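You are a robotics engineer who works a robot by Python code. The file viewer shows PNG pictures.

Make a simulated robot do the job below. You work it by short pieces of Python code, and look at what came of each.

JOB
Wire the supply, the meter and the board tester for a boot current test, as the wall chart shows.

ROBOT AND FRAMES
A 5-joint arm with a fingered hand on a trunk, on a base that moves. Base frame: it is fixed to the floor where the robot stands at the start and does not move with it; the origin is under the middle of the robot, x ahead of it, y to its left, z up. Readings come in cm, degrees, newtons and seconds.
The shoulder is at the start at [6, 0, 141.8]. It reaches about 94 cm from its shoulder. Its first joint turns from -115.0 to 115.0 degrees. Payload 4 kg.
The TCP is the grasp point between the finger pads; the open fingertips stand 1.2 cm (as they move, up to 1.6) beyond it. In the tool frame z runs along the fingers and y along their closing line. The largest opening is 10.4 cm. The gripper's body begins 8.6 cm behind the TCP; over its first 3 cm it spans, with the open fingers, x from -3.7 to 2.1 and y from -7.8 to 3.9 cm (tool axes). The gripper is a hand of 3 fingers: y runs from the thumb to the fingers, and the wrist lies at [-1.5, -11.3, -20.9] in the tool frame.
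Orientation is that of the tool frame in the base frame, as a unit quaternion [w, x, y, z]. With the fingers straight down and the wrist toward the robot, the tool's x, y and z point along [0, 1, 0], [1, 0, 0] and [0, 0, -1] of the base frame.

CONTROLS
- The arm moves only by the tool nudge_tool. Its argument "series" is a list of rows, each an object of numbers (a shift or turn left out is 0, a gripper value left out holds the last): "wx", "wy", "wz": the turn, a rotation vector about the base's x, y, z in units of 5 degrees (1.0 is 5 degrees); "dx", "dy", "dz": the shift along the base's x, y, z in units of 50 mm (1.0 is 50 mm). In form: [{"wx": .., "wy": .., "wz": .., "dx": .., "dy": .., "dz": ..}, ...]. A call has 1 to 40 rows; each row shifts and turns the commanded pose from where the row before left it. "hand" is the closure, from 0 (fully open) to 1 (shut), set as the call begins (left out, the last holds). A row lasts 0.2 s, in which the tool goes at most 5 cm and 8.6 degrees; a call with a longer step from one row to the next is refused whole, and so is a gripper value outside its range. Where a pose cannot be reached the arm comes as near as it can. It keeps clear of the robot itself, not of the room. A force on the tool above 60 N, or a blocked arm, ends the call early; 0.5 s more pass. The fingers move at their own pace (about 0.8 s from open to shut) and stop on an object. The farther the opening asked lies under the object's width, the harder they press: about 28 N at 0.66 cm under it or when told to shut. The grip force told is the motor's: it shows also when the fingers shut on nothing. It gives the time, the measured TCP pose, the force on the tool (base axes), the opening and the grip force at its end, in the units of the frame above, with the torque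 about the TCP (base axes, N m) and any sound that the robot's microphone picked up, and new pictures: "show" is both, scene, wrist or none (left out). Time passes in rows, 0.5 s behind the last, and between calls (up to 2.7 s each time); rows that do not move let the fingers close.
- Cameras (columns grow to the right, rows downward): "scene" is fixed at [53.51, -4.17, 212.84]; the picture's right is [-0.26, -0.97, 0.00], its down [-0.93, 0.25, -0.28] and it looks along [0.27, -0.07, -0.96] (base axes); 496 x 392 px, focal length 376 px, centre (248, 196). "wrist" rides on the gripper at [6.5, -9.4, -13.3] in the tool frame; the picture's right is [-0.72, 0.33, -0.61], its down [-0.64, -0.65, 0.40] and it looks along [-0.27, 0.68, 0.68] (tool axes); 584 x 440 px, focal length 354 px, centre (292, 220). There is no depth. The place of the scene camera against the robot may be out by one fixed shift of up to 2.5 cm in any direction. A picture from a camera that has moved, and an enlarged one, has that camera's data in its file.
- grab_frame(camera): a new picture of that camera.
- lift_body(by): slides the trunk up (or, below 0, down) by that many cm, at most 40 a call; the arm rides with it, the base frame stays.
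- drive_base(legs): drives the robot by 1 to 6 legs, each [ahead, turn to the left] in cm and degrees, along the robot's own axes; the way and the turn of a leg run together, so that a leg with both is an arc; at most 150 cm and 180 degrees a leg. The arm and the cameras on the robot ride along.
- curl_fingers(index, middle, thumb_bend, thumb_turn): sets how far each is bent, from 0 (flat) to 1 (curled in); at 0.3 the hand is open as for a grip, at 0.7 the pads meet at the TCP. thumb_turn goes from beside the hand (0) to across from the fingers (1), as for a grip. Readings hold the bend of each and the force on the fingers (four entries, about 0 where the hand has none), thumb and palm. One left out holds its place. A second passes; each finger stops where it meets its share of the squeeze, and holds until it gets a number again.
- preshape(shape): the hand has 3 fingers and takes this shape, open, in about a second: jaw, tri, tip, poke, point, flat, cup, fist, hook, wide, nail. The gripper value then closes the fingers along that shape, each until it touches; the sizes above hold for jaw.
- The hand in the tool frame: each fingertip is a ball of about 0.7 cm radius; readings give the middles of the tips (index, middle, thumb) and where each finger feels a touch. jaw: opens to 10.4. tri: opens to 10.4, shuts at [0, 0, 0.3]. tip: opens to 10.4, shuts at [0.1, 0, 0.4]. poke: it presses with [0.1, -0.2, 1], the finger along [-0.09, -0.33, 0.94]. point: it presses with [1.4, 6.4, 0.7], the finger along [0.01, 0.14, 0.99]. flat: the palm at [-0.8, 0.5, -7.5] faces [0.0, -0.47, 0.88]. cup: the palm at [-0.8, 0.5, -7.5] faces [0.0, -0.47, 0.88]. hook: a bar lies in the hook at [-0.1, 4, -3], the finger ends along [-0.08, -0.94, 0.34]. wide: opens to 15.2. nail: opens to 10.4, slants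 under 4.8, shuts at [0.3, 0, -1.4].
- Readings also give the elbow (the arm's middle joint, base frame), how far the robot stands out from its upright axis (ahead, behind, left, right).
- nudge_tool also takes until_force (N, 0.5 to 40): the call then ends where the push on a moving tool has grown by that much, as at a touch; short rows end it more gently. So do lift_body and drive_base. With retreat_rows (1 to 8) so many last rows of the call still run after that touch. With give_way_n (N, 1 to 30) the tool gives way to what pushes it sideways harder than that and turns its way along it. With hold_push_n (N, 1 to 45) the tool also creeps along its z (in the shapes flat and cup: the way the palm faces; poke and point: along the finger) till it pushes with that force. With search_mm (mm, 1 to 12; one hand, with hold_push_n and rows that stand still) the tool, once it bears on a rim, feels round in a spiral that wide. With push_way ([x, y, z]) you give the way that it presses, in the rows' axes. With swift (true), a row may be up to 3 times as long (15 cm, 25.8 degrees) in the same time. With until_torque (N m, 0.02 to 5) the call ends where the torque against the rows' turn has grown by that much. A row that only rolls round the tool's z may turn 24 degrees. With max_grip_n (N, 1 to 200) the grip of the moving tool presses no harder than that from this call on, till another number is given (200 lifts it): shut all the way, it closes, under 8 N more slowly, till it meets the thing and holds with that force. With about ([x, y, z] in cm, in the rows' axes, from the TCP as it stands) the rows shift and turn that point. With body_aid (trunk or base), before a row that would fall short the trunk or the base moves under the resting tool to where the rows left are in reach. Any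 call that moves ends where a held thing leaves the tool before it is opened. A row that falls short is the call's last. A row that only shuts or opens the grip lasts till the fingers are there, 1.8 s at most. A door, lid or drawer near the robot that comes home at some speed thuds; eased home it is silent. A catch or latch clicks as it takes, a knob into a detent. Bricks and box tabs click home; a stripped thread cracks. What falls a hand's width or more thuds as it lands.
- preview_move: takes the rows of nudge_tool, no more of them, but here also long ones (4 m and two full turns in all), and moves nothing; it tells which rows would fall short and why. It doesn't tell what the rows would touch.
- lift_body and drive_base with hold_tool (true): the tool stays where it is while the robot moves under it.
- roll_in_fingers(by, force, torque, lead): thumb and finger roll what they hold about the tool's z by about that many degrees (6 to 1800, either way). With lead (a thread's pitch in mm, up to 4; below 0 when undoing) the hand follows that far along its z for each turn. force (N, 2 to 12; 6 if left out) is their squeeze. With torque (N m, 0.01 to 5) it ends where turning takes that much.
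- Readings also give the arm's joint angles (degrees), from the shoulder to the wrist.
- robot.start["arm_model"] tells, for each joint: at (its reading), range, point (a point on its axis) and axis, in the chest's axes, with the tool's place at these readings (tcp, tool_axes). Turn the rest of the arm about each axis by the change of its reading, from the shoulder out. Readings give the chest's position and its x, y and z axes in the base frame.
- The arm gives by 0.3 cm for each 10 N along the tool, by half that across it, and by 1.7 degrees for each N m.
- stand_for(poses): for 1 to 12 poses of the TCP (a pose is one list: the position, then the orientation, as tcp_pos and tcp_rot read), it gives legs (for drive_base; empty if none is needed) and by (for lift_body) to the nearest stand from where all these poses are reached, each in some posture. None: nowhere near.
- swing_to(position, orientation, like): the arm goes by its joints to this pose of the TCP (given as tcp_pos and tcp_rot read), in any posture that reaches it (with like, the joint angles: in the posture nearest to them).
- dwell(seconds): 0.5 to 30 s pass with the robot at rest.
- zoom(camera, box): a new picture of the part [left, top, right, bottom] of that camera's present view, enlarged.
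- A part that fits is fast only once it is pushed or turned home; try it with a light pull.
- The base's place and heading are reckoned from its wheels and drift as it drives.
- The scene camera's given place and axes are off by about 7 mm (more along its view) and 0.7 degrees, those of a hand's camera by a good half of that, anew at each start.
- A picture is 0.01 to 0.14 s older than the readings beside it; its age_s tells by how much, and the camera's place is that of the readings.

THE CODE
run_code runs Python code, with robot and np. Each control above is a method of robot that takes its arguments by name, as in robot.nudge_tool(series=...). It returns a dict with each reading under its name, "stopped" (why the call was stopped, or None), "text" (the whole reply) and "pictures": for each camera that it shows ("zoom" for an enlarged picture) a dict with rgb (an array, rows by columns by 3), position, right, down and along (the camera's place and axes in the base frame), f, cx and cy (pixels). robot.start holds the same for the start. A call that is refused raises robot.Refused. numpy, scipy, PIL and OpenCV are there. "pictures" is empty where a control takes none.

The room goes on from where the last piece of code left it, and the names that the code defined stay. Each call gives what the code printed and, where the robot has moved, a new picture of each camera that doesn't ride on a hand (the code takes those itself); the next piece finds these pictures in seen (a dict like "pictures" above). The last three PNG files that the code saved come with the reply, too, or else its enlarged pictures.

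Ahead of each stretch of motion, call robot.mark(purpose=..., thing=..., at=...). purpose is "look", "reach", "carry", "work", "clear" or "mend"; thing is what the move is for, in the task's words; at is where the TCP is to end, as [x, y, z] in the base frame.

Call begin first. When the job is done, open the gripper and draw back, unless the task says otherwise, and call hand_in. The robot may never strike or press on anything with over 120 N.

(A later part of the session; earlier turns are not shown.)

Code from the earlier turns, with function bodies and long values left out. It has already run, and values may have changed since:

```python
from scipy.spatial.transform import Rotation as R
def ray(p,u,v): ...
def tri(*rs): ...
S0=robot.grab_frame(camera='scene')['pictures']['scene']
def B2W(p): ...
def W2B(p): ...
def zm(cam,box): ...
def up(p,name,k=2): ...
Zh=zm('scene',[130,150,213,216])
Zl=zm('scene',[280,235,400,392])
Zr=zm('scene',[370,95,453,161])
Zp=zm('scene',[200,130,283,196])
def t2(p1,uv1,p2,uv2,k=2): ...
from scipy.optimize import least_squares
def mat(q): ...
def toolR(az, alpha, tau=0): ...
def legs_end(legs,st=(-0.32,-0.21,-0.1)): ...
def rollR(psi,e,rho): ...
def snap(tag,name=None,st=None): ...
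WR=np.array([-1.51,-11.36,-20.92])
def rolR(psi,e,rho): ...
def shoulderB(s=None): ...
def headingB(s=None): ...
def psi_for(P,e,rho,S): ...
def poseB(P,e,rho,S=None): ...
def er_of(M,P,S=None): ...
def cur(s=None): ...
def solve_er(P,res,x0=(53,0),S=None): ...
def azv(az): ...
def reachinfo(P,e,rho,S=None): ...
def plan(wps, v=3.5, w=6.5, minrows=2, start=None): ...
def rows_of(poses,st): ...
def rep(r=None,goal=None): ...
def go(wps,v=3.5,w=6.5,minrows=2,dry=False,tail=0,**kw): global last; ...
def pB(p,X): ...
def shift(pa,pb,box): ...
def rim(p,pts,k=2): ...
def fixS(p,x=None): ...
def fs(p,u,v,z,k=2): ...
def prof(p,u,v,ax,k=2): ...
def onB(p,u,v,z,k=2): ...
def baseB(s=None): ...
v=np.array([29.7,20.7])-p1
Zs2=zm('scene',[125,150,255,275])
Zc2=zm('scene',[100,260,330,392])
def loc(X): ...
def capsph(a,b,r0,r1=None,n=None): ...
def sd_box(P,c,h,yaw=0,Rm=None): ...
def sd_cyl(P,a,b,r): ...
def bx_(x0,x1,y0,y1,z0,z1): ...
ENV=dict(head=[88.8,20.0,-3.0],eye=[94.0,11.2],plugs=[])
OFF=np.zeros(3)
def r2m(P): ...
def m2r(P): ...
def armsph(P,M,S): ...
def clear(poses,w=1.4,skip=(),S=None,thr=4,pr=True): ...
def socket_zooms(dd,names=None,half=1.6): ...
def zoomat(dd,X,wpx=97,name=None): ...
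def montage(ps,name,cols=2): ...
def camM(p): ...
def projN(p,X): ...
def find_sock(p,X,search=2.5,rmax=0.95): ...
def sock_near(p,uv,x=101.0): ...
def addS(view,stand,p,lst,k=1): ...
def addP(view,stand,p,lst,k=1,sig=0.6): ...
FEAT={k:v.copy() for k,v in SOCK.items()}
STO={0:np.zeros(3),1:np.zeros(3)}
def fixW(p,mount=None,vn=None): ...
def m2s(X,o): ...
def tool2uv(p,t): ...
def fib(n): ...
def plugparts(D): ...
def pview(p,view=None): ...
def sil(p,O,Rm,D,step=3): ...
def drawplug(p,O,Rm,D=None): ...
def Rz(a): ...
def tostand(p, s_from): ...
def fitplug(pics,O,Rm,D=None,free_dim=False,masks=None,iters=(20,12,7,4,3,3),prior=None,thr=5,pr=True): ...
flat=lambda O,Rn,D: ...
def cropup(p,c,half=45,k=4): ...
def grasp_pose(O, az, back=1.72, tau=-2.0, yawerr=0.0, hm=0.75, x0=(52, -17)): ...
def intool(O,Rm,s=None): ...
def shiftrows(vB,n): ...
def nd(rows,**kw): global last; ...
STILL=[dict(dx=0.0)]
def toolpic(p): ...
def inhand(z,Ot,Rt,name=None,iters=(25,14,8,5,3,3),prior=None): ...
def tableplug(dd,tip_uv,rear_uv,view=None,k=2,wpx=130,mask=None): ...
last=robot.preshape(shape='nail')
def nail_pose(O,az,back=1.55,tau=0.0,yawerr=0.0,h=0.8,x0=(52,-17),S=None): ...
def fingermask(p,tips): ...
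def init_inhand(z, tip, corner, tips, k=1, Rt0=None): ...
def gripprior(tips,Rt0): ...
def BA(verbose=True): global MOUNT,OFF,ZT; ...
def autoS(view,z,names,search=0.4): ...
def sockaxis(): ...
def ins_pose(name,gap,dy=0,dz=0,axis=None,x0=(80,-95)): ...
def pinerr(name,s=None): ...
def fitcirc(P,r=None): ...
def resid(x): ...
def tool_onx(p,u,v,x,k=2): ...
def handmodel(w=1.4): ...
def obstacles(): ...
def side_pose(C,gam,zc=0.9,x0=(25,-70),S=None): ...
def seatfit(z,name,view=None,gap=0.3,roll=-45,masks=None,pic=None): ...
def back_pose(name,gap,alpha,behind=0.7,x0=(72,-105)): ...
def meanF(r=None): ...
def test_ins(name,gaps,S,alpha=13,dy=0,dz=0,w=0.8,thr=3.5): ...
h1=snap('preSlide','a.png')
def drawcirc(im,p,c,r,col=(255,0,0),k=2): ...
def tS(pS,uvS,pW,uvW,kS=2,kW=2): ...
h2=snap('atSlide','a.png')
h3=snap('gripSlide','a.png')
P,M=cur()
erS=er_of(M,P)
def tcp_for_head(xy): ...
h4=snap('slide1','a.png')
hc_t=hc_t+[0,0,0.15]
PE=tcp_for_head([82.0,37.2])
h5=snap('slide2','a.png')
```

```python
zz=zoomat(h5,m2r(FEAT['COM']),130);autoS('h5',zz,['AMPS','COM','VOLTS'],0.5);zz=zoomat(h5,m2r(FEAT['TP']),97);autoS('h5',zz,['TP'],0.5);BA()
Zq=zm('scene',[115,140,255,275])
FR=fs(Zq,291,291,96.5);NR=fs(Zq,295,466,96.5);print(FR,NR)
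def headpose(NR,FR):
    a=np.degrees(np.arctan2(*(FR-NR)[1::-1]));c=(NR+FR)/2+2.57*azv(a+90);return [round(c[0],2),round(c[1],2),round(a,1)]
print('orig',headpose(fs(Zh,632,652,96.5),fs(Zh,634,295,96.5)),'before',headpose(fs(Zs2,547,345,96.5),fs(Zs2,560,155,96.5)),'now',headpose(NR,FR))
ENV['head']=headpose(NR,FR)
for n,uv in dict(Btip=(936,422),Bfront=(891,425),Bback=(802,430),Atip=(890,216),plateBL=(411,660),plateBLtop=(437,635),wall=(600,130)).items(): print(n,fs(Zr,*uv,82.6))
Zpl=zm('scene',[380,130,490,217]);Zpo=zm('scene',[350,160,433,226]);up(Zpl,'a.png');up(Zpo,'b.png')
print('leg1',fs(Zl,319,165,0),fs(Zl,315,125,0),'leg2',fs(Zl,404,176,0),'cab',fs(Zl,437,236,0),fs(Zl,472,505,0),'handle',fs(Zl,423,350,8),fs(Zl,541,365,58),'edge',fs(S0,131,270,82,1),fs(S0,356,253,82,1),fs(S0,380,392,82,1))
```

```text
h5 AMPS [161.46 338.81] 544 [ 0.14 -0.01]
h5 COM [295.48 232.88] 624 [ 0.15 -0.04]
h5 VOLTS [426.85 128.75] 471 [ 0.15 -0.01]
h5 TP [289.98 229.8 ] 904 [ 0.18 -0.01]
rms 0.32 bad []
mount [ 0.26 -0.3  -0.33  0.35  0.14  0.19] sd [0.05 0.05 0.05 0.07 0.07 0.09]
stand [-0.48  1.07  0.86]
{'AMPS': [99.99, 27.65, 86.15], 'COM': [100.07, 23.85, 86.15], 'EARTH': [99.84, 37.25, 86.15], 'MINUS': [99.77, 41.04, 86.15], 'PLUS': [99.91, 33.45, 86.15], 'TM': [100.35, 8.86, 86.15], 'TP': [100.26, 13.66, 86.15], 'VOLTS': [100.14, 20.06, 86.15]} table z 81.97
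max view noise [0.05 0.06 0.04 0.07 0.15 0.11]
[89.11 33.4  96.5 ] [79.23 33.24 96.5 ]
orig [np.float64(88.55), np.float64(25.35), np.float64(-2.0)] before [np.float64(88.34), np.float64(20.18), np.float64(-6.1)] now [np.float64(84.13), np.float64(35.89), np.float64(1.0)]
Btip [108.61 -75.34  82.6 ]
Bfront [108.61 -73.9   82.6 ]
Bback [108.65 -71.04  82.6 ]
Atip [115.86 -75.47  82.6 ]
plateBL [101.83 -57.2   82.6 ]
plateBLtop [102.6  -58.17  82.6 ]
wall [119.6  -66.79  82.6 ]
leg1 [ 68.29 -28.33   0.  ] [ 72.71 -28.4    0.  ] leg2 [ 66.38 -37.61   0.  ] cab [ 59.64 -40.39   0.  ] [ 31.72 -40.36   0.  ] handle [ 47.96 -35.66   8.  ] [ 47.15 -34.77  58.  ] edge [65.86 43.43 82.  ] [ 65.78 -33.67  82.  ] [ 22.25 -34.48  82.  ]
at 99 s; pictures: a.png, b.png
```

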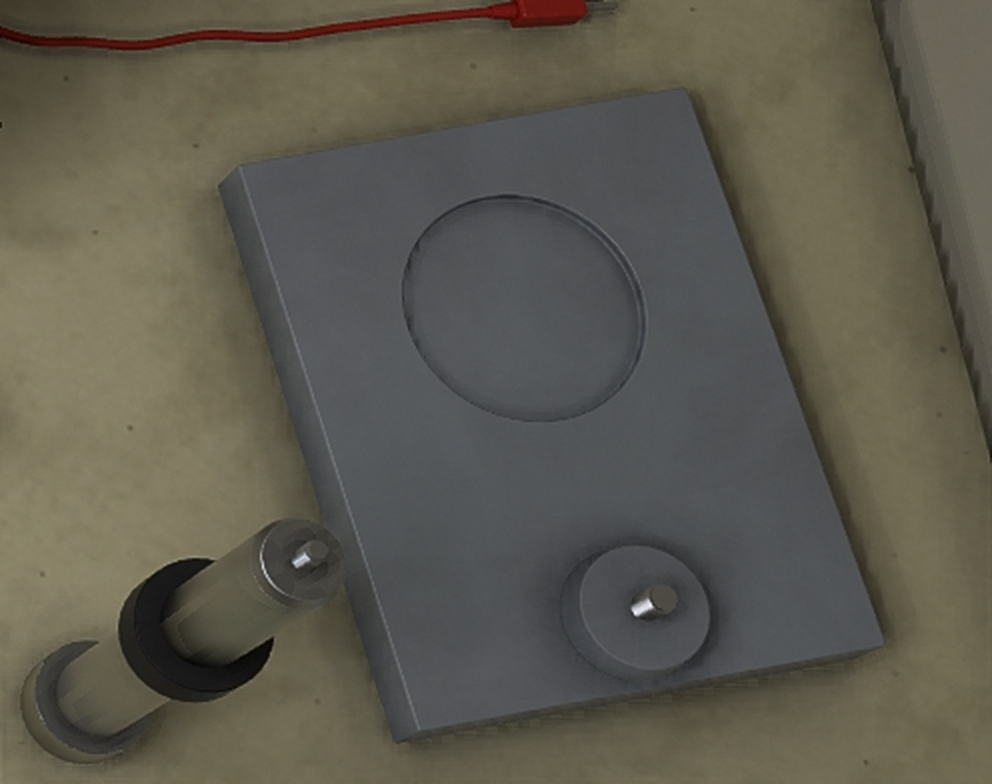

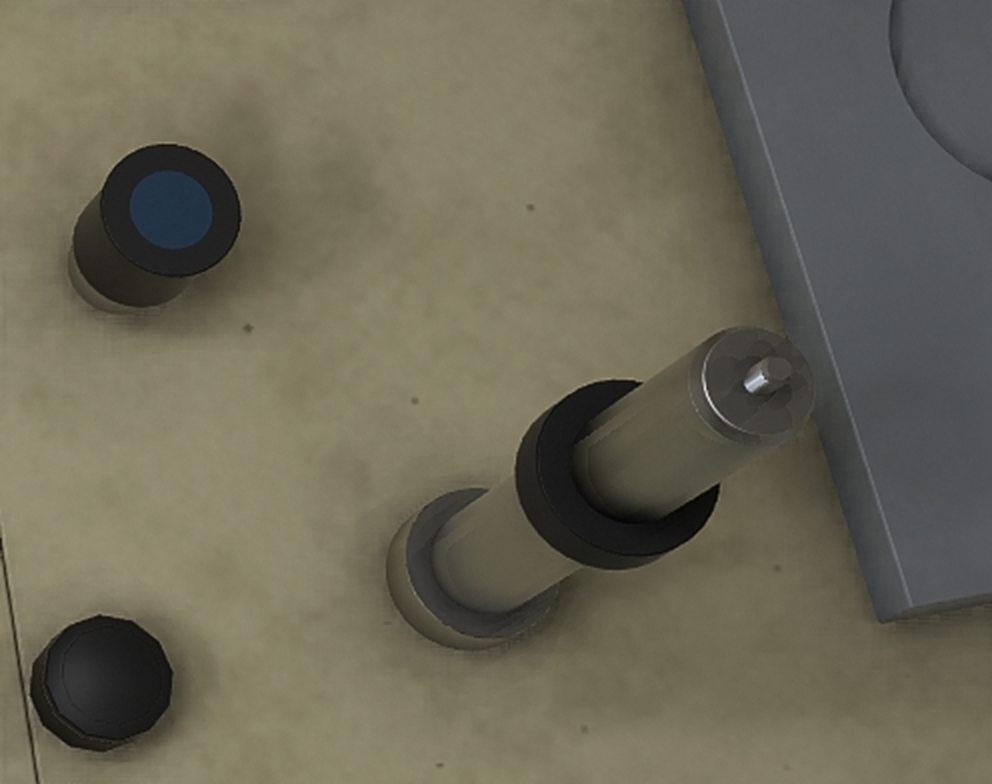

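```python
def vert(p,uvb,uvt,z0=82,k=2):
    b=fs(p,*uvb,z0,k);o,dv=ray(fixS(p),uvt[0]/k,uvt[1]/k);o=W2B(o);dv=W2B(dv);t=((b-o)[:2]@dv[:2])/(dv[:2]@dv[:2]);return b.round(2),(o+t*dv).round(2)
print('post',vert(Zpo,(469,570),(756,385)),vert(Zpo,(469,570),(775,372))[1],'collar top',vert(Zpo,(469,570),(628,468))[1])
print('plate',vert(Zpl,(220,187),(242,166)),vert(Zpl,(397,742),(420,731)))
print([fs(Zpl,*uv,84.1).round(2) for uv in [(242,166),(686,88),(884,645),(420,731)]],fs(Zpl,645,607,86))
print('eye2',fs(Zpo,171,209,87.8),'knob',fs(Zpo,105,680,84))
for z in (92,93,94): print('shelf R',fs(Zr,122,585,z),'L',fs(Zp,530,287,z),'poster BR',fs(Zr,76,559,z))
print('shelf L corner',tri(ray(tostand(pview(h1['pic'],'h1'),2),313/2,199/2),ray(pview(h4['pic']),461/2,91/2)), t2(pview(h1['pic'],'h1'),(313,199),pview(h4['pic']),(461,91)))
Zm=zm('scene',[130,285,290,392]);Zm['rgb']=(255*(Zm['rgb']/255.)**0.55).astype(np.uint8);up(Zm,'a.png')
Zc2b=dict(Zc2);Zc2b['rgb']=(255*(Zc2['rgb']/255.)**0.55).astype(np.uint8);up(Zc2b,'b.png')
```

```text
post (array([ 80.7 , -47.95,  82.  ]), array([ 80.58, -48.01, 102.  ])) [ 80.59 -48.   103.15] collar top [ 80.62 -47.99  93.82]
plate (array([101.98, -57.48,  82.  ]), array([101.97, -57.49,  84.21])) (array([ 78.2 , -59.99,  82.  ]), array([ 78.17, -60.  ,  83.94]))
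[array([102.01, -57.54,  84.1 ]), array([104.06, -76.37,  84.1 ]), array([ 80.18, -78.74,  84.1 ]), array([ 78.14, -59.92,  84.1 ])] [ 81.96 -68.64  86.  ]
eye2 [ 90.86 -38.81  87.8 ] knob [ 77.78 -35.89  84.  ]
shelf R [101.17 -44.73  92.  ] L [101.    2.2  92. ] poster BR [102.08 -43.54  92.  ]
shelf R [100.76 -44.32  93.  ] L [100.59   2.23  93.  ] poster BR [101.66 -43.13  93.  ]
shelf R [100.35 -43.9   94.  ] L [100.19   2.25  94.  ] poster BR [101.24 -42.73  94.  ]
shelf L corner (array([118.86, -18.82,  96.71]), [0.02, 0.02]) (array([120.29,   3.37,  96.71]), [0.02, 0.02])
at 100 s; pictures: a.png, b.png
```

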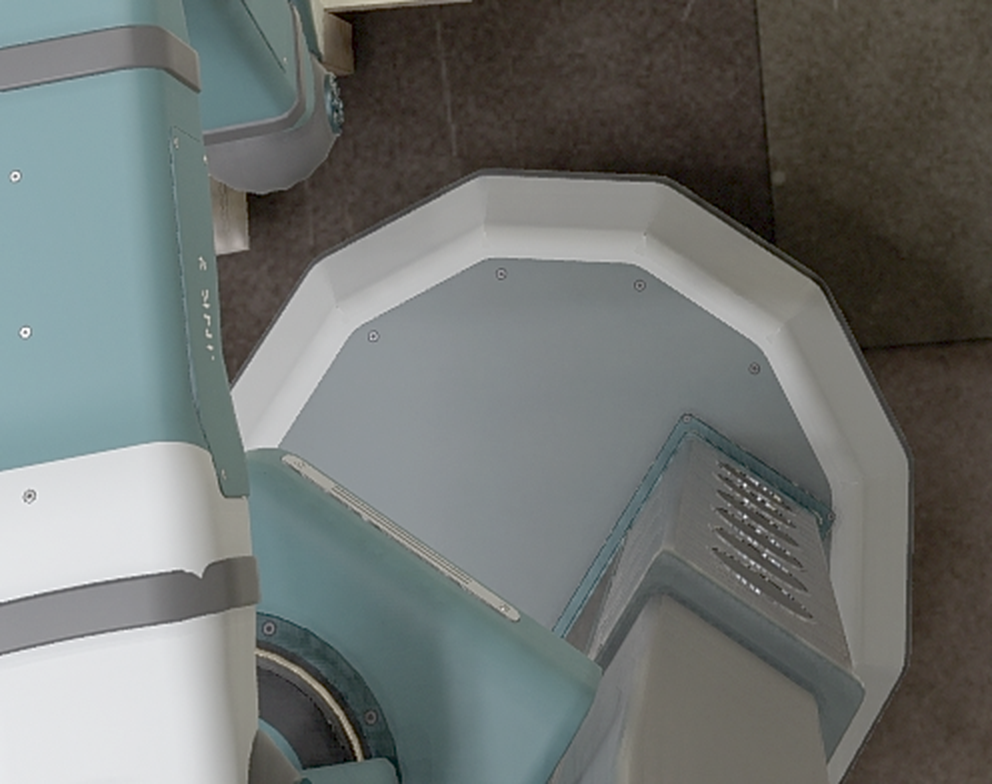

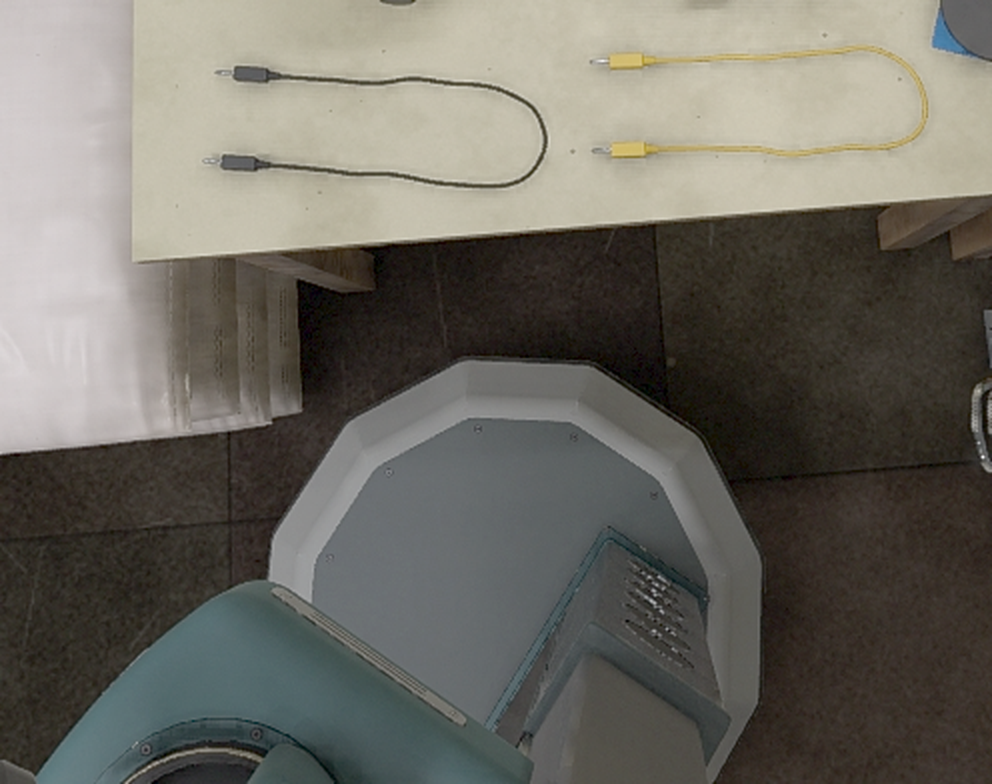

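```python
def onplane(p,u,v,axis,val,k=2):
    o,dv=ray(p,u/k,v/k);o=W2B(o);dv=W2B(dv);return o+dv*(val-o[axis])/dv[axis]
ph=pview(h1['pic'],'h1')
for n,uv in dict(sideTopFront=(465,120),sideTopBack=(330,212),foot=(597,347),footR=(608,335)).items(): print(n,r2m(onplane(ph,*uv,1,2.75)).round(2))
for z in (95,96.7): print('shelf R',fs(Zr,122,585,z),fs(Zr,108,602,z),'L',fs(Zp,530,287,z),fs(Zp,532,303,z),'poster BR',fs(Zr,76,559,z),'BL',fs(Zp,581,252,z))
for z in (118,122,126): print('poster top',z,fs(S0,733/3,188/3,z,1),fs(S0,1192/3,157/3,z,1))
bm=np.r_[r2m(np.r_[baseB()[:2],0])[:2],baseB()[2]-OFF[2]];Rh=Rz(bm[2]);print(bm)
def loc(X): return (Rh.T@(X-np.r_[bm[:2],0])).round(1)
for n,a,b in [('screw1',(301,463),(286,596)),('screw2',(508,610),(457,714)),('corner',(600,672),(531,765)),('ring1',(268,628),(257,734))]:
    o1,d1=ray(fixS(Zm),a[0]/2,a[1]/2);o2,d2_=ray(fixS(Zc2),b[0]/2,b[1]/2);x,e=tri((o1,d1),(o2-[0,0,14.72],d2_));print(n,loc(W2B(x))-[0,0,127.06],e)
for z in (10,15,20,25):
    P=np.array([fs(Zm,u,v,z)[:2] for u,v in [(373,336),(501,273),(640,285),(754,368)]]);s=least_squares(lambda c:np.linalg.norm(P-c[:2],axis=1)-c[2],[30,20,20]);print('top plate',z,loc(np.r_[s.x[:2],0]),s.x[2].round(1))
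for z in (0,5,10):
    P=np.array([fs(Zm,u,v,z)[:2] for u,v in [(310,262),(478,170),(667,176),(823,282),(912,458),(908,660)]]);s=least_squares(lambda c:np.linalg.norm(P-c[:2],axis=1)-c[2],[30,20,20]);print('outer',z,loc(np.r_[s.x[:2],0]),s.x[2].round(1),[loc(np.r_[p,0])[:2].tolist() for p in P])
for z in (15,20): print('mast foot',z,loc(fs(Zm,688,440,z)),loc(fs(Zm,820,530,z)))
for z in (50,60,70,80): print('step',z,loc(fs(Zm,665,553,z)),loc(fs(Zm,862,683,z)),'inner',loc(fs(Zm,662,597,z)),loc(fs(Zm,815,700,z)))
```

```text
sideTopFront [98.67  1.55 95.4 ]
sideTopBack [121.2    1.21  95.4 ]
foot [100.41   1.52  81.92]
footR [98.7   1.55 82.69]
shelf R [ 99.94 -43.49  95.  ] [ 99.45 -43.    95.  ] L [99.78  2.27 95.  ] [99.3   2.25 95.  ] poster BR [100.83 -42.32  95.  ] BL [100.73   0.77  95.  ]
shelf R [ 99.24 -42.78  96.7 ] [ 98.77 -42.31  96.7 ] L [99.09  2.31 96.7 ] [98.61  2.29 96.7 ] poster BR [100.12 -41.63  96.7 ] BL [100.02   0.83  96.7 ]
poster top 118 [118.65   0.75 118.  ] [118.83 -43.95 118.  ]
poster top 122 [115.82   0.93 122.  ] [115.99 -41.86 122.  ]
poster top 126 [112.98   1.12 126.  ] [113.15 -39.77 126.  ]
[29.39 20.41 53.31]
screw1 [ 10.3  -11.6  -10.26] [0.13, 0.13]
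screw2 [  0.7  -11.3  -11.86] [0.07, 0.07]
corner [ -3.3  -11.4  -11.16] [0.02, 0.02]
ring1 [ 7.8  -6.5  -8.66] [0.12, 0.12]
top plate 10 [0.1 1.5 0. ] 22.2
top plate 15 [0.1 0.8 0. ] 21.6
top plate 20 [0.1 0.1 0. ] 21.1
top plate 25 [ 0.1 -0.6  0. ] 20.5
outer 0 [0.1 1.6 0. ] 31.2 [[30.4, -6.0], [22.4, -20.3], [8.0, -28.7], [-8.2, -28.5], [-22.2, -20.3], [-30.1, -6.6]]
outer 5 [0.1 0.9 0. ] 30.5 [[29.7, -6.5], [21.9, -20.4], [7.9, -28.7], [-8.0, -28.4], [-21.6, -20.5], [-29.3, -7.1]]
outer 10 [0.1 0.2 0. ] 29.7 [[29.0, -7.0], [21.4, -20.6], [7.7, -28.7], [-7.8, -28.4], [-21.1, -20.7], [-28.6, -7.6]]
mast foot 15 [ -4.8 -12.5  15. ] [-17.2 -12.4  15. ]
mast foot 20 [ -4.7 -12.9  20. ] [-16.7 -12.8  20. ]
step 50 [-6.2 -8.6 50. ] [-20.9  -8.8  50. ] inner [-7.4 -6.3 50. ] [-18.9  -6.4  50. ]
step 60 [-5.7 -9.7 60. ] [-19.5 -10.   60. ] inner [-6.9 -7.6 60. ] [-17.6  -7.7  60. ]
step 70 [ -5.2 -10.9  70. ] [-18.1 -11.1  70. ] inner [-6.3 -8.9 70. ] [-16.4  -9.   70. ]
step 80 [ -4.8 -12.1  80. ] [-16.8 -12.3  80. ] inner [ -5.8 -10.2  80. ] [-15.1 -10.3  80. ]
at 100 s; pictures: none, as the robot has not moved
```

```python
_obst2=obstacles
def obstacles():
    O=_obst2()
    O['shelf']=bx_(99.0,121,-42.9,2.4,95.3,96.8);O['legL']=bx_(100.3,121,0,1.7,82,95.4);O['legR']=bx_(100.3,121,-42.3,-40.5,82,95.4)
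    O['poster']=lambda P:sd_box(P,np.array([108.2,-20.5,109.3]),np.array([0.6,21.5,15.2]),Rm=R.from_euler('y',32,degrees=True).as_matrix())
    O['wall']=lambda P:np.minimum(119.6-P[:,0],P[:,1]+86.5)
    O['post']=lambda P:np.min([sd_cyl(P,(80.65,-48,82),(80.65,-48,102),1.5),sd_cyl(P,(80.65,-48,92),(80.65,-48,94),2.5),sd_cyl(P,(80.65,-48,82),(80.65,-48,103.3),0.5)],0)
    O['plate']=lambda P:np.minimum(sd_box(P,np.array([91.1,-68.15,83.05]),np.array([12,9.5,1.1]),5.9),sd_cyl(P,(82,-68.6,82),(82,-68.6,87),2.6))
    O['eye2']=lambda P:sd_cyl(P,(90.9,-38.8,82),(90.9,-38.8,87.8),2.0)
    O['holder']=lambda P:np.min([sd_cyl(P,(87.6,1.27,82),(87.6,1.27,87.5),2.3),bx_(85.3,90,-5.7,-0.8,82,87.5)(P),sd_cyl(P,(83.3,-3.1,85.05),(92,-3.1,85.05),2.1),sd_cyl(P,(87.6,-11.9,82),(87.6,-11.9,84.8),4.8)],0)
    O['table']=lambda P:np.minimum(bx_(65.8,121,-34,43.4,72,82)(P),bx_(-20,121,-87,-34,72,82)(P))
    return O
OFFsave=OFF.copy();OFF=np.zeros(3)
def baseclear(b):
    pts=[(68.3,-28.3),(68.3,-31.8),(72.7,-28.3),(66.4,-37.6),(41,-35.7),(45,-35.7),(49,-35.7),(59.6,-40.4),(68.3,37.6),(53.5,43.6)]
    return min(np.hypot(b[0]-x,b[1]-y) for x,y in pts)-29.7
RP=np.array([108.62,-72.3])
def red_pose(S,alpha,shape,tau=0):
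    mid=np.array([0.17,-0.13,-1.43]) if shape=='nail' else np.array([0.1,0,0.35]);C=np.r_[RP,82.85];P=C.copy()
    for i in range(3):
        er,_=solve_er(P,lambda M:[M[2,1]+np.sin(np.radians(tau)),M[2,0]+np.sin(np.radians(alpha))],(35,55),S);M=poseB(P,*er,S);P=C-M@mid
    return P,er,M
for b in [(50,-2.2),(53,-0.2),(56,1.3),(58,2.0)]:
    h=np.degrees(np.arctan2(RP[1]-b[1],RP[0]-b[0]));S=np.r_[np.array(b)+6*azv(h)[:2],113];print(b,'base clear %.1f'%baseclear(b),round(h))
    for SHAPE in('nail','tip'):
        for al in (35,42,48):
            P,er,M=red_pose(S,al,SHAPE);ri=reachinfo(P,*er,S)
            print('  ',SHAPE,al,er.round(),'yaz %.0f'%np.degrees(np.arctan2(M[1,1],M[0,1])),'D',ri['dist'],{k:v[:2] for k,v in clear([(P,M)],2.2,S=S,pr=False,thr=4).items()})
OFF=OFFsave;SHAPE='nail'
```

```text
(50, -2.2) base clear 2.2 -50
   nail 35 [41. 49.] yaz -12 D 71.7 {'table': (0.0, 'index'), 'post': (0.6, 'arm'), 'plate': (0.2, 'thumb')}
   nail 42 [36. 56.] yaz -8 D 70.7 {'table': (0.0, 'index'), 'post': (0.6, 'arm'), 'plate': (0.1, 'thumb')}
   nail 48 [32. 62.] yaz -4 D 69.8 {'table': (0.0, 'index'), 'post': (0.6, 'arm'), 'plate': (-0.0, 'thumb')}
   tip 35 [41. 49.] yaz -12 D 70.7 {'table': (0.0, 'index'), 'post': (1.5, 'arm'), 'plate': (1.4, 'thumb')}
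   tip 42 [36. 56.] yaz -7 D 69.5 {'table': (-0.0, 'index'), 'post': (1.8, 'arm'), 'plate': (1.2, 'thumb')}
   tip 48 [32. 62.] yaz -4 D 68.5 {'table': (-0.0, 'index'), 'post': (2.3, 'arm'), 'plate': (1.1, 'thumb')}
(53, -0.2) base clear 2.3 -52
   nail 35 [41. 49.] yaz -14 D 71.4 {'table': (0.0, 'index'), 'post': (2.0, 'arm'), 'plate': (0.3, 'thumb')}
   nail 42 [36. 56.] yaz -10 D 70.3 {'table': (0.0, 'index'), 'post': (2.0, 'arm'), 'plate': (0.2, 'thumb')}
   nail 48 [32. 62.] yaz -7 D 69.5 {'table': (0.0, 'index'), 'post': (2.2, 'arm'), 'plate': (0.1, 'thumb')}
   tip 35 [41. 49.] yaz -14 D 70.4 {'table': (0.0, 'index'), 'post': (2.8, 'arm'), 'plate': (1.4, 'thumb')}
   tip 42 [36. 56.] yaz -9 D 69.2 {'table': (-0.0, 'index'), 'post': (3.4, 'arm'), 'plate': (1.3, 'thumb')}
   tip 48 [32. 62.] yaz -6 D 68.2 {'table': (-0.0, 'index'), 'post': (3.7, 'arm'), 'plate': (1.2, 'thumb')}
(56, 1.3) base clear 2.4 -54
   nail 35 [41. 49.] yaz -16 D 70.8 {'table': (0.0, 'index'), 'post': (3.3, 'arm'), 'plate': (0.4, 'thumb')}
   nail 42 [36. 56.] yaz -12 D 69.8 {'table': (0.0, 'index'), 'post': (3.3, 'arm'), 'plate': (0.3, 'thumb')}
   nail 48 [32. 62.] yaz -9 D 68.9 {'table': (0.0, 'index'), 'post': (3.7, 'arm'), 'plate': (0.2, 'thumb')}
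   tip 35 [41. 49.] yaz -16 D 69.8 {'table': (0.0, 'index'), 'plate': (1.5, 'thumb')}
   tip 42 [36. 56.] yaz -11 D 68.6 {'table': (-0.0, 'index'), 'plate': (1.4, 'thumb')}
   tip 48 [32. 62.] yaz -8 D 67.6 {'table': (-0.0, 'index'), 'plate': (1.3, 'thumb')}
(58, 2.0) base clear 2.3 -56
   nail 35 [41. 49.] yaz -18 D 70.3 {'table': (0.0, 'index'), 'plate': (0.5, 'thumb')}
   nail 42 [36. 56.] yaz -13 D 69.2 {'table': (0.0, 'index'), 'plate': (0.3, 'thumb')}
   nail 48 [32. 62.] yaz -10 D 68.4 {'table': (0.0, 'index'), 'plate': (0.2, 'thumb')}
   tip 35 [41. 49.] yaz -17 D 69.3 {'table': (0.0, 'index'), 'plate': (1.6, 'thumb')}
   tip 42 [36. 56.] yaz -13 D 68.0 {'table': (-0.0, 'index'), 'plate': (1.4, 'thumb')}
   tip 48 [32. 62.] yaz -9 D 67.1 {'table': (-0.0, 'index'), 'plate': (1.3, 'thumb')}
at 100 s; pictures: none, as the robot has not moved
```

```python
OFF=np.zeros(3)
for b,h in [((57,1.7),-34),((58,2.1),-33)]:
    S=np.r_[np.array(b)+6*azv(h)[:2],113];print(b,'base clear %.1f'%baseclear(b))
    for SHAPE,al in(('nail',46),('tip',40),('tip',44)):
        P,er,M=red_pose(S,al,SHAPE);ri=reachinfo(P,*er,S)
        print('  ',SHAPE,al,er.round(),'yaz %.0f'%np.degrees(np.arctan2(M[1,1],M[0,1])),'D',ri['dist'],{k:v[:2] for k,v in clear([(P,M)],2.2,S=S,pr=False,thr=5).items()})
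OFF=OFFsave;SHAPE='tip'
P,M=cur();er0=er_of(M,P);hz=M[:,2]*[1,1,0];hz/=np.linalg.norm(hz);S=shoulderB()
PT_=S*[1,1,0]+42*azv(22)+[0,0,119]
wp=[(*(P-3*hz),*er0),(*(P-7*hz+[0,0,3]),*er0),(72,31,104,24,-40),(*PT_,34,30)]
poses,_=plan(wp,v=3.5);clear(poses,9);go(wp,v=3.5,dry=True)
robot.mark(purpose='clear',thing='microscope head',at=list(B2W(PT_)))
go(wp,v=3.5,hand=0.15)
up(zm('scene',[115,140,255,275]),'c.png')
```

```text
(57, 1.7) base clear 2.4
   nail 46 [34. 60.] yaz -12 D 69.4 {'table': (0.0, 'index'), 'shelf': (4.1, 'arm'), 'post': (4.8, 'arm'), 'plate': (0.3, 'thumb')}
   tip 40 [38. 54.] yaz -15 D 69.1 {'table': (-0.0, 'index'), 'plate': (1.5, 'thumb')}
   tip 44 [35. 58.] yaz -12 D 68.4 {'table': (-0.0, 'index'), 'plate': (1.4, 'thumb')}
(58, 2.1) base clear 2.4
   nail 46 [34. 60.] yaz -13 D 69.2 {'table': (0.0, 'index'), 'shelf': (4.0, 'arm'), 'poster': (4.8, 'arm'), 'plate': (0.3, 'thumb')}
   tip 40 [38. 54.] yaz -15 D 68.9 {'table': (-0.0, 'index'), 'plate': (1.5, 'thumb')}
   tip 44 [35. 58.] yaz -13 D 68.3 {'table': (-0.0, 'index'), 'shelf': (4.9, 'arm'), 'plate': (1.5, 'thumb')}
clear {'table': (2.1, 'wrist', 0), 'head': (1.9, 'index', 0), 'foot': (2.5, 'index', 0), 'knob': (2.3, 'thumb', 0), 'lowcyl': (1.6, 'index', 0)} n 25
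25 would fall short: row 8, 9, 10, 11, 12, 13, 14, 15, 16, 17, 18, 19, 20, 21, 22, 23, 24, 25 (row 8: joint 3 at its end (1 is at the shoulder); short by 0.8 cm and 3.0 degrees; the last pose is in reach with the trunk moved by -5.0 cm; with body_aid the robot looks for a place from which the rows are in reach)
fingertips at the last pose, as now bent (base frame): [[80.7, 29.2, 119.7], [75.6, 27.4, 124.0], [74.9, 25.0, 118.0]]
t 102.4 stop None P [72.84 30.42 98.62] er [ 19.1 -58.9] F [-0.11  0.59  0.  ] T [-0.01  0.01  0.02] w 9.02 g 0.1 q [52.3, 61.0, 0.0, 146.6, 0.0, -98.5, 58.9] Sz 126.89
   err [  1.47 -10.75 -20.38] [ 82.6    5.49 -57.01]
    finger forces: [0.1, 0.0, 0.1, 0.0, 0.0, 0.1] | out of reach, approached as far as the arm can: row 8 (row 8: joint 3 at its end (1 is at the shoulder); short by 0.7 cm and 2.0 degrees) | joints allow a turn about the tool's z of: [0.0, 0.0]
at 102 s; pictures: scene, c.png
```

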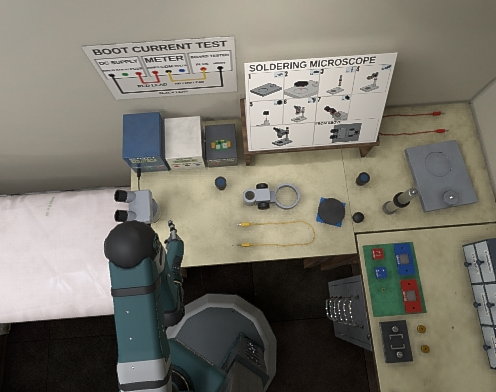

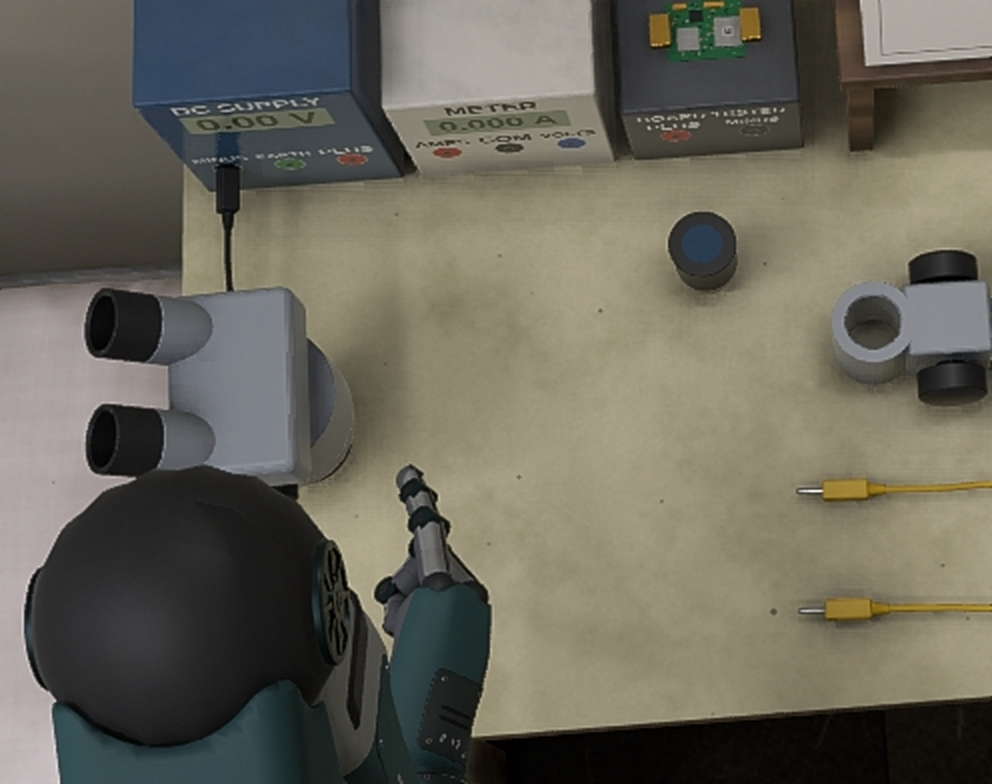

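```python
def go(wps,v=3.5,w=6.5,minrows=2,dry=False,tail=0,check=True,**kw):
    global last
    poses,st=plan(wps,v,w,minrows);rows=rows_of(poses,st)+[dict(dx=0)]*tail
    if dry or check:
        t=robot.preview_move(series=rows[:40])['text'].split('\n')[0]
        if dry: print(len(rows),t);return poses
        if 'every row is in reach' not in t: raise RuntimeError(t)
    for i in range(0,len(rows),40):
        last=robot.nudge_tool(series=rows[i:i+40],**kw)
        if last['stopped']: break
    rep(last,poses[-1]);return last
S=shoulderB();PT_=S*[1,1,0]+53*azv(24)+[0,0,116]
wp=[(76,32,107,25,-35),(*PT_,34,30)]
poses,_=plan(wp,v=3.5);clear(poses,9)
robot.mark(purpose='reach',thing='red lead in the far corner',at=list(B2W([108.6,-72.3,83])))
go(wp,v=3.5)
b=baseB();tgt=m2r([57.3,1.9,0])[:2];v=tgt-b[:2];h=np.degrees(np.arctan2(v[1],v[0]));print(b,tgt,h,np.linalg.norm(v))
last=robot.drive_base(legs=[[0,float(h-b[2])],[float(np.linalg.norm(v)-5),0]]);rep();print(baseB(),shoulderB())
k1=snap('standC0','a.png')
Zk=zm('scene',[130,215,400,392]);Zk2=dict(Zk);Zk2['rgb']=(255*(Zk['rgb']/255.)**0.6).astype(np.uint8);up(Zk2,'b.png')
```

```text
clear {} n 18
Traceback (most recent call last):
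  File "code71", line 16, in <module>
    go(wp,v=3.5)
    ~~^^^^^^^^^^
  File "code71", line 7, in go
    if 'every row is in reach' not in t: raise RuntimeError(t)
                                         ^^^^^^^^^^^^^^^^^^^^^
RuntimeError: would fall short: row 1, 2, 3, 4, 5, 6, 7, 8, 9, 10, 12, 14, 16 (row 1: joint 3 at its end (1 is at the shoulder); short by 0.6 cm and 1.0 degrees; another posture of the arm reaches the last pose; with body_aid the robot looks for a place from which the rows are in reach)
at 102 s; pictures: scene
```

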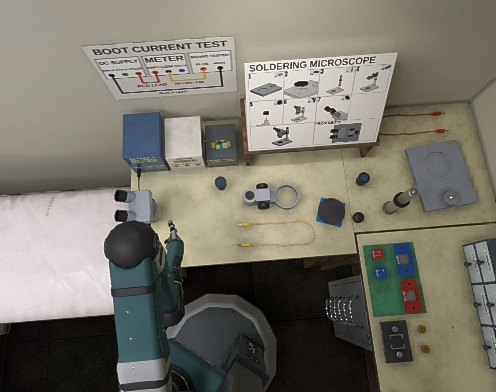

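```python
wp=[(78,27.5,101,20,-52),(85,30,110,27,-25),(*PT_,34,30)]
poses,_=plan(wp,v=3.5);clear(poses,9);print([round(np.linalg.norm(P+M@WR-S),1) for P,M in poses])
go(wp,v=3.5,dry=True);
```

```text
clear {} n 20
[np.float64(27.4), np.float64(28.1), np.float64(29.0), np.float64(29.8), np.float64(30.7), np.float64(31.7), np.float64(32.6), np.float64(33.0), np.float64(33.3), np.float64(33.7), np.float64(34.1), np.float64(34.5), np.float64(34.9), np.float64(35.2), np.float64(35.5), np.float64(35.8), np.float64(35.9), np.float64(36.0), np.float64(36.0), np.float64(36.0)]
20 every row is in reach
at 102 s; pictures: scene
```

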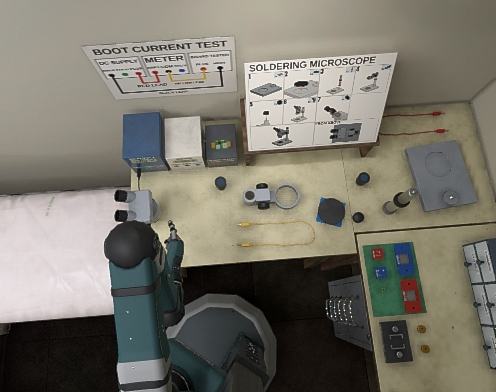

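```python
go(wp,v=3.5)
b=baseB();tgt=m2r([57.3,1.9,0])[:2];v=tgt-b[:2];h=np.degrees(np.arctan2(v[1],v[0]));print(b,tgt,h,np.linalg.norm(v))
assert cur()[0][2]>113
last=robot.drive_base(legs=[[0,float(h-b[2])],[float(np.linalg.norm(v)-5),0]]);rep();print(baseB(),shoulderB())
k1=snap('standC0','a.png')
Zk=zm('scene',[130,215,400,392]);Zk2=dict(Zk);Zk2['rgb']=(255*(Zk['rgb']/255.)**0.6).astype(np.uint8);up(Zk2,'b.png')
```

```text
t 106.7 stop None P [ 81.03  47.04 116.21] er [34.1 30. ] F [-1.11  1.01 -0.2 ] T [0.02 0.   0.01] w 9.02 g 0.1 q [29.5, 14.0, 0.0, 130.0, 0.0, -19.9, -30.0] Sz 126.9
   err [0.01 0.1  0.21] [0.02 0.13 0.16]
    finger forces: [0.0, 0.0, 0.0, 0.1, 0.0, 0.0] | joints allow a turn about the tool's z of: [0.0, 0.0]
[29.07 20.53 54.14] [57.09  2.48] -32.78437065742355 33.32867811965786
t 112.9 stop None P [ 80.17 -46.91 116.17] er [34.  29.7] F [-0.73 -0.44  0.6 ] T [-0.01  0.01  0.  ] w 9.02 g 0.0 q [29.5, 13.9, 0.0, 130.0, 0.0, -19.8, -29.8] Sz 127.02
    finger forces: [0.0, 0.0, 0.0, 0.0, 0.1, 0.1]
[ 52.36   4.42 -34.63] [ 57.3    1.01 127.02]
at 113 s; pictures: scene, a.png, b.png
```

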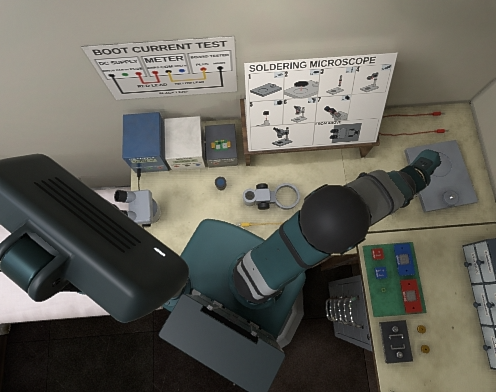

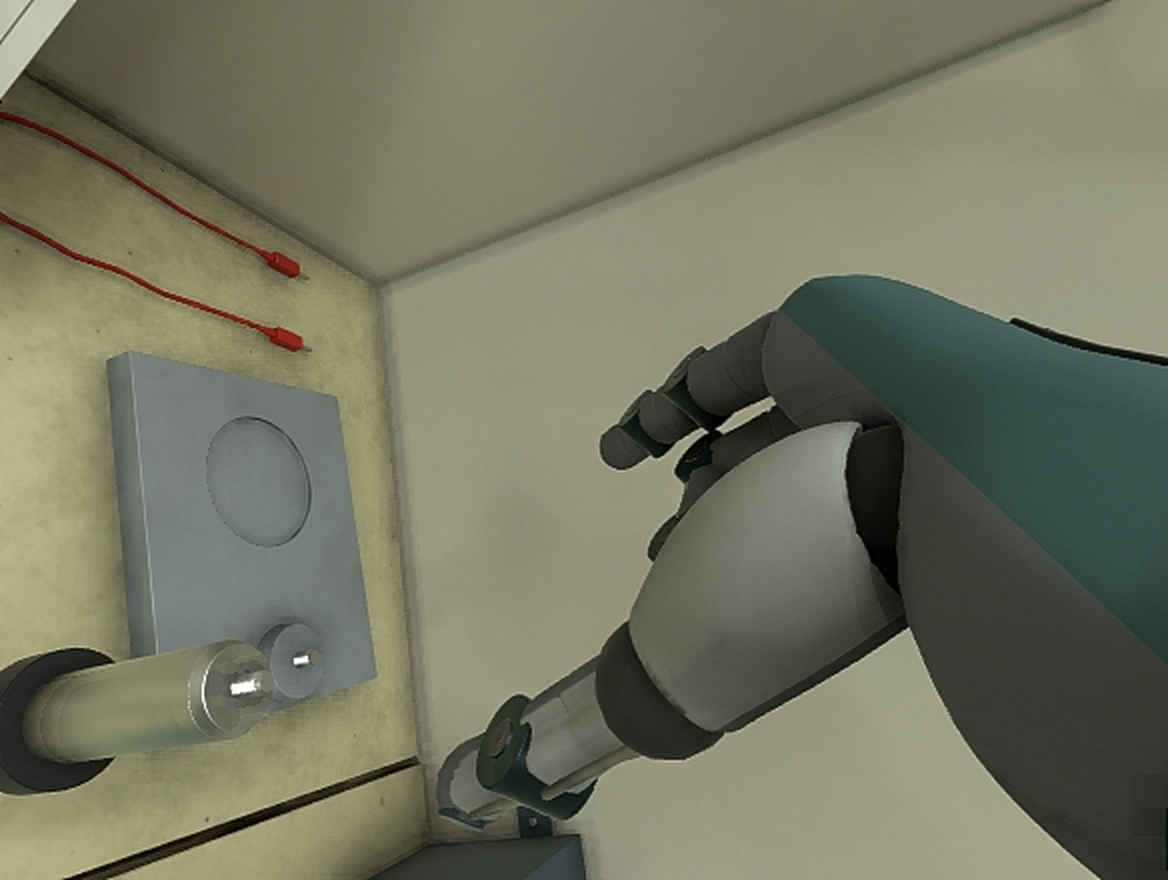

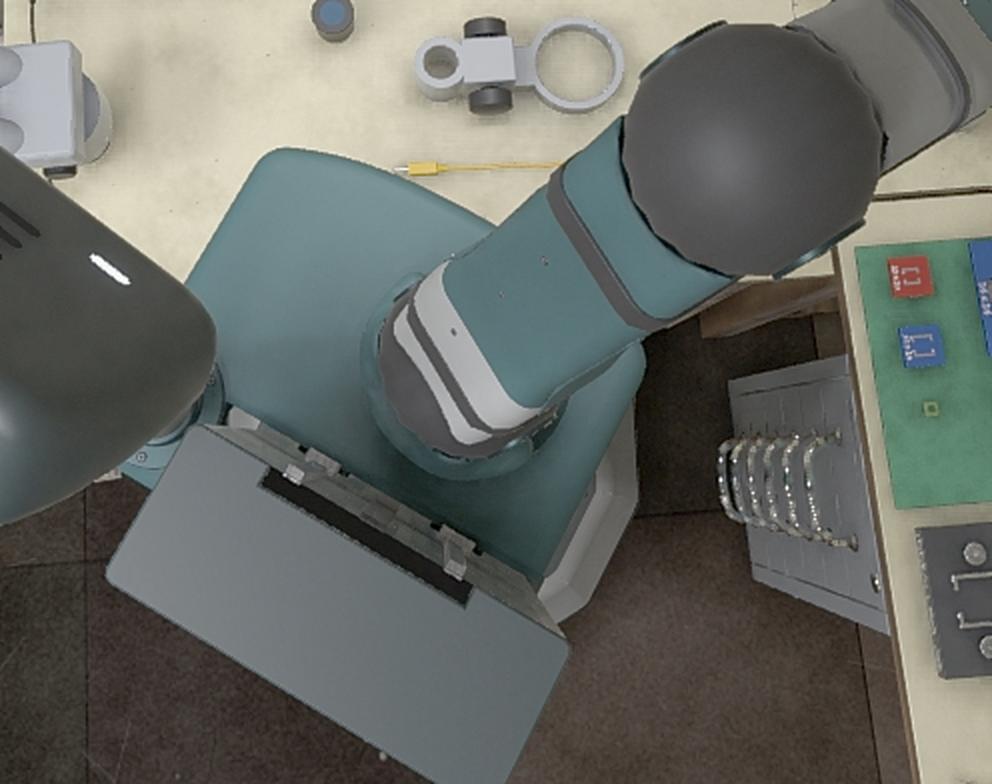

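```python
STAND=3
def locate(p,lst,x0=None,k=2):
    def res(o): return np.concatenate([(pB(p,m2s(X,o))-np.array(uv)/k)*np.linalg.norm(B2W(X)-p['position'])/p['f'] for X,uv in lst])
    s=least_squares(res,OFF if x0 is None else x0);print(s.x,s.fun.round(2));return s.x
CORN=[((102.01,-57.54,84.1),(131,353)),((104.06,-76.37,84.1),(336,397)),((80.18,-78.74,84.1),(375,676)),((80.6,-48,102),(233,689)),((108.61,-75.34,82.6),(311,350)),((115.86,-75.47,82.6),(308,278))]
OFF=locate(pview(k1['pic']),CORN);STO[3]=OFF.copy()
bm=np.r_[r2m(np.r_[baseB()[:2],0])[:2],baseB()[2]-OFF[2]];print('base in map',bm,baseclear(bm))
P=np.array([fs(Zk,u,v,10)[:2] for u,v in [(637,400),(637,505),(590,600)]]);print(np.linalg.norm(P-bm[:2],axis=1))
print('shoulder ring seen',fs(Zk,462,378,118.3),'expected',r2m(shoulderB()))
for dd in (3,4,5,6): print(dd,bm[:2]+dd*azv(bm[2])[:2],baseclear(bm[:2]+dd*azv(bm[2])[:2]))
```

```text
[-1.05 -0.98 -0.75] [-0.02 -0.08  0.18 -0.13  0.28  0.07 -0.36  0.24  0.17 -0.08  0.12 -0.12]
base in map [ 53.61   4.92 -33.89] 6.1348340800375745
[30.16 29.98 29.92]
shoulder ring seen [ 57.     2.51 118.3 ] expected [ 58.59   1.57 127.02]
3 [56.1   3.24] 4.120938122365775
4 [56.93  2.69] 3.3064106172784555
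5 [57.76  2.13] 2.5023357568343094
6 [58.59  1.57] 1.7095163056578606
at 113 s; pictures: none, as the robot has not moved
```

```python
last=robot.drive_base(legs=[[4.7,0]]);rep()
last=robot.preshape(shape='tip');SHAPE='tip';print(last['fingertips'])
bm=np.r_[r2m(np.r_[baseB()[:2],0])[:2],baseB()[2]-OFF[2]];print('base in map',bm,baseclear(bm))
S=shoulderB();S2=S.copy();S2[2]=114
RP=m2r([108.62,-72.3,0])[:2]
for al in (38,42,46):
    P,er,M=red_pose(S2,al,'tip');print(al,P,er,reachinfo(P,*er,S2),np.degrees(np.arctan2(M[1,1],M[0,1])));clear([(P,M)],2.2,S=S2,thr=6)
PR,erR,MR=red_pose(S2,42,'tip')
u=np.r_[PR[:2]-S[:2],0];u/=np.linalg.norm(u)
P1=PR-5*u+[0,0,8+13]
poses,_=plan([(*(PR-16*u+[0,0,30]),35,45),(*P1,*erR)],v=3.5);clear(poses,2.4,thr=7);print(P1,reachinfo(P1,*erR))
clear([(P1-[0,0,13],poseB(P1,*erR))],2.4,S=S2,thr=7);
```

```text
t 114.3 stop None P [ 84.09 -49.59 116.17] er [34.1 29.9] F [-0.48  0.93 -0.1 ] T [0.02 0.02 0.  ] w 9.02 g 0.0 q [29.5, 13.9, 0.0, 130.0, 0.0, -19.8, -29.8] Sz 126.89
    finger forces: [0.1, 0.0, 0.0, 0.1, 0.0, 0.1]
[[0.09, 5.41, 0.46], [-0.97, -0.39, -4.83], [-0.05, -6.03, 0.22]]
base in map [ 57.72   2.14 -33.85] 2.5263554162951216
38 [106.4  -73.38  83.19] [39.  52.4] {'psi': np.float64(-56.6), 'wrist': array([ 99. , -58.8, 100.6]), 'dist': np.float64(69.6), 'cam': array([101.4, -57.9,  89.7])} -17.310493163526836
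clear {'table': (-0.0, 'index', 0), 'shelf': (5.2, 'arm', 0), 'poster': (5.5, 'arm', 0), 'wall': (5.3, 'body', 0), 'post': (5.9, 'arm', 0), 'plate': (1.6, 'thumb', 0)} n 1
42 [106.4  -73.36  83.18] [36.4  56.25] {'psi': np.float64(-56.4), 'wrist': array([ 98.7, -58. ,  99.7]), 'dist': np.float64(68.9), 'cam': array([100.8, -57.7,  88.7])} -14.797285373463048
clear {'table': (-0.0, 'index', 0), 'shelf': (5.1, 'arm', 0), 'poster': (5.4, 'arm', 0), 'wall': (5.4, 'body', 0), 'plate': (1.5, 'thumb', 0)} n 1
46 [106.4  -73.33  83.17] [33.69 59.84] {'psi': np.float64(-56.3), 'wrist': array([ 98.4, -57.2,  98.8]), 'dist': np.float64(68.3), 'cam': array([100.3, -57.5,  87.7])} -12.590119158380649
clear {'table': (-0.0, 'index', 0), 'shelf': (4.6, 'arm', 0), 'poster': (5.0, 'arm', 0), 'wall': (5.6, 'body', 0), 'plate': (1.4, 'thumb', 0)} n 1
clear {} n 12
[103.74 -69.12 104.18] {'psi': np.float64(-56.3), 'wrist': array([ 96. , -53.8, 120.7]), 'dist': np.float64(62.8), 'cam': array([ 98.1, -53.5, 109.7])}
clear {'shelf': (6.4, 'cam', 0), 'plate': (6.1, 'thumb', 0)} n 1
at 115 s; pictures: scene
```

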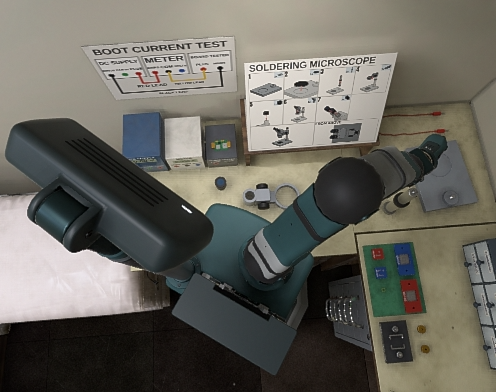

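```python
go([(*(PR-16*u+[0,0,30]),35,45),(*P1,*erR)],v=3.5,hand=0.77,max_grip_n=8);print(last['fingertips'])
k2=snap('red_hi','a.png');k2['zp']=zoomat(k2,np.r_[RP,82.6],97)
last=robot.lift_body(by=-13);rep()
k3=snap('red_lo','b.png');k3['zp']=zoomat(k3,np.r_[RP,82.6],130)
montage([k2['zp'],k3['zp']],'c.png')
```

```text
t 120.1 stop None P [103.6  -69.11 104.15] er [36.5 56.4] F [ 0.39  0.07 -0.1 ] T [0.01 0.04 0.01] w 2.15 g 0.0 q [21.8, 62.8, 0.0, 64.1, 0.0, -0.5, -56.4] Sz 126.89
   err [-0.14  0.01 -0.03] [-0.03  0.19  0.03]
    finger forces: [0.0, 0.0, 0.0, 0.0, 0.1, 0.0] | joints allow a turn about the tool's z of: [0.0, 0.0]
[[-0.05, 1.94, 0.37], [-0.94, -0.45, -4.66], [0.03, -1.99, 0.28]]
t 122.3 stop None P [103.67 -69.09  91.22] er [36.4 56.4] F [ 1.45 -0.14  0.2 ] T [ 0.01  0.01 -0.03] w 2.15 g 0.0 q [21.8, 62.8, 0.0, 64.1, 0.0, -0.5, -56.3] Sz 113.85
    finger forces: [0.0, 0.1, 0.0, 0.0, 0.0, 0.0]
at 122 s; pictures: scene, a.png, b.png, c.png
```

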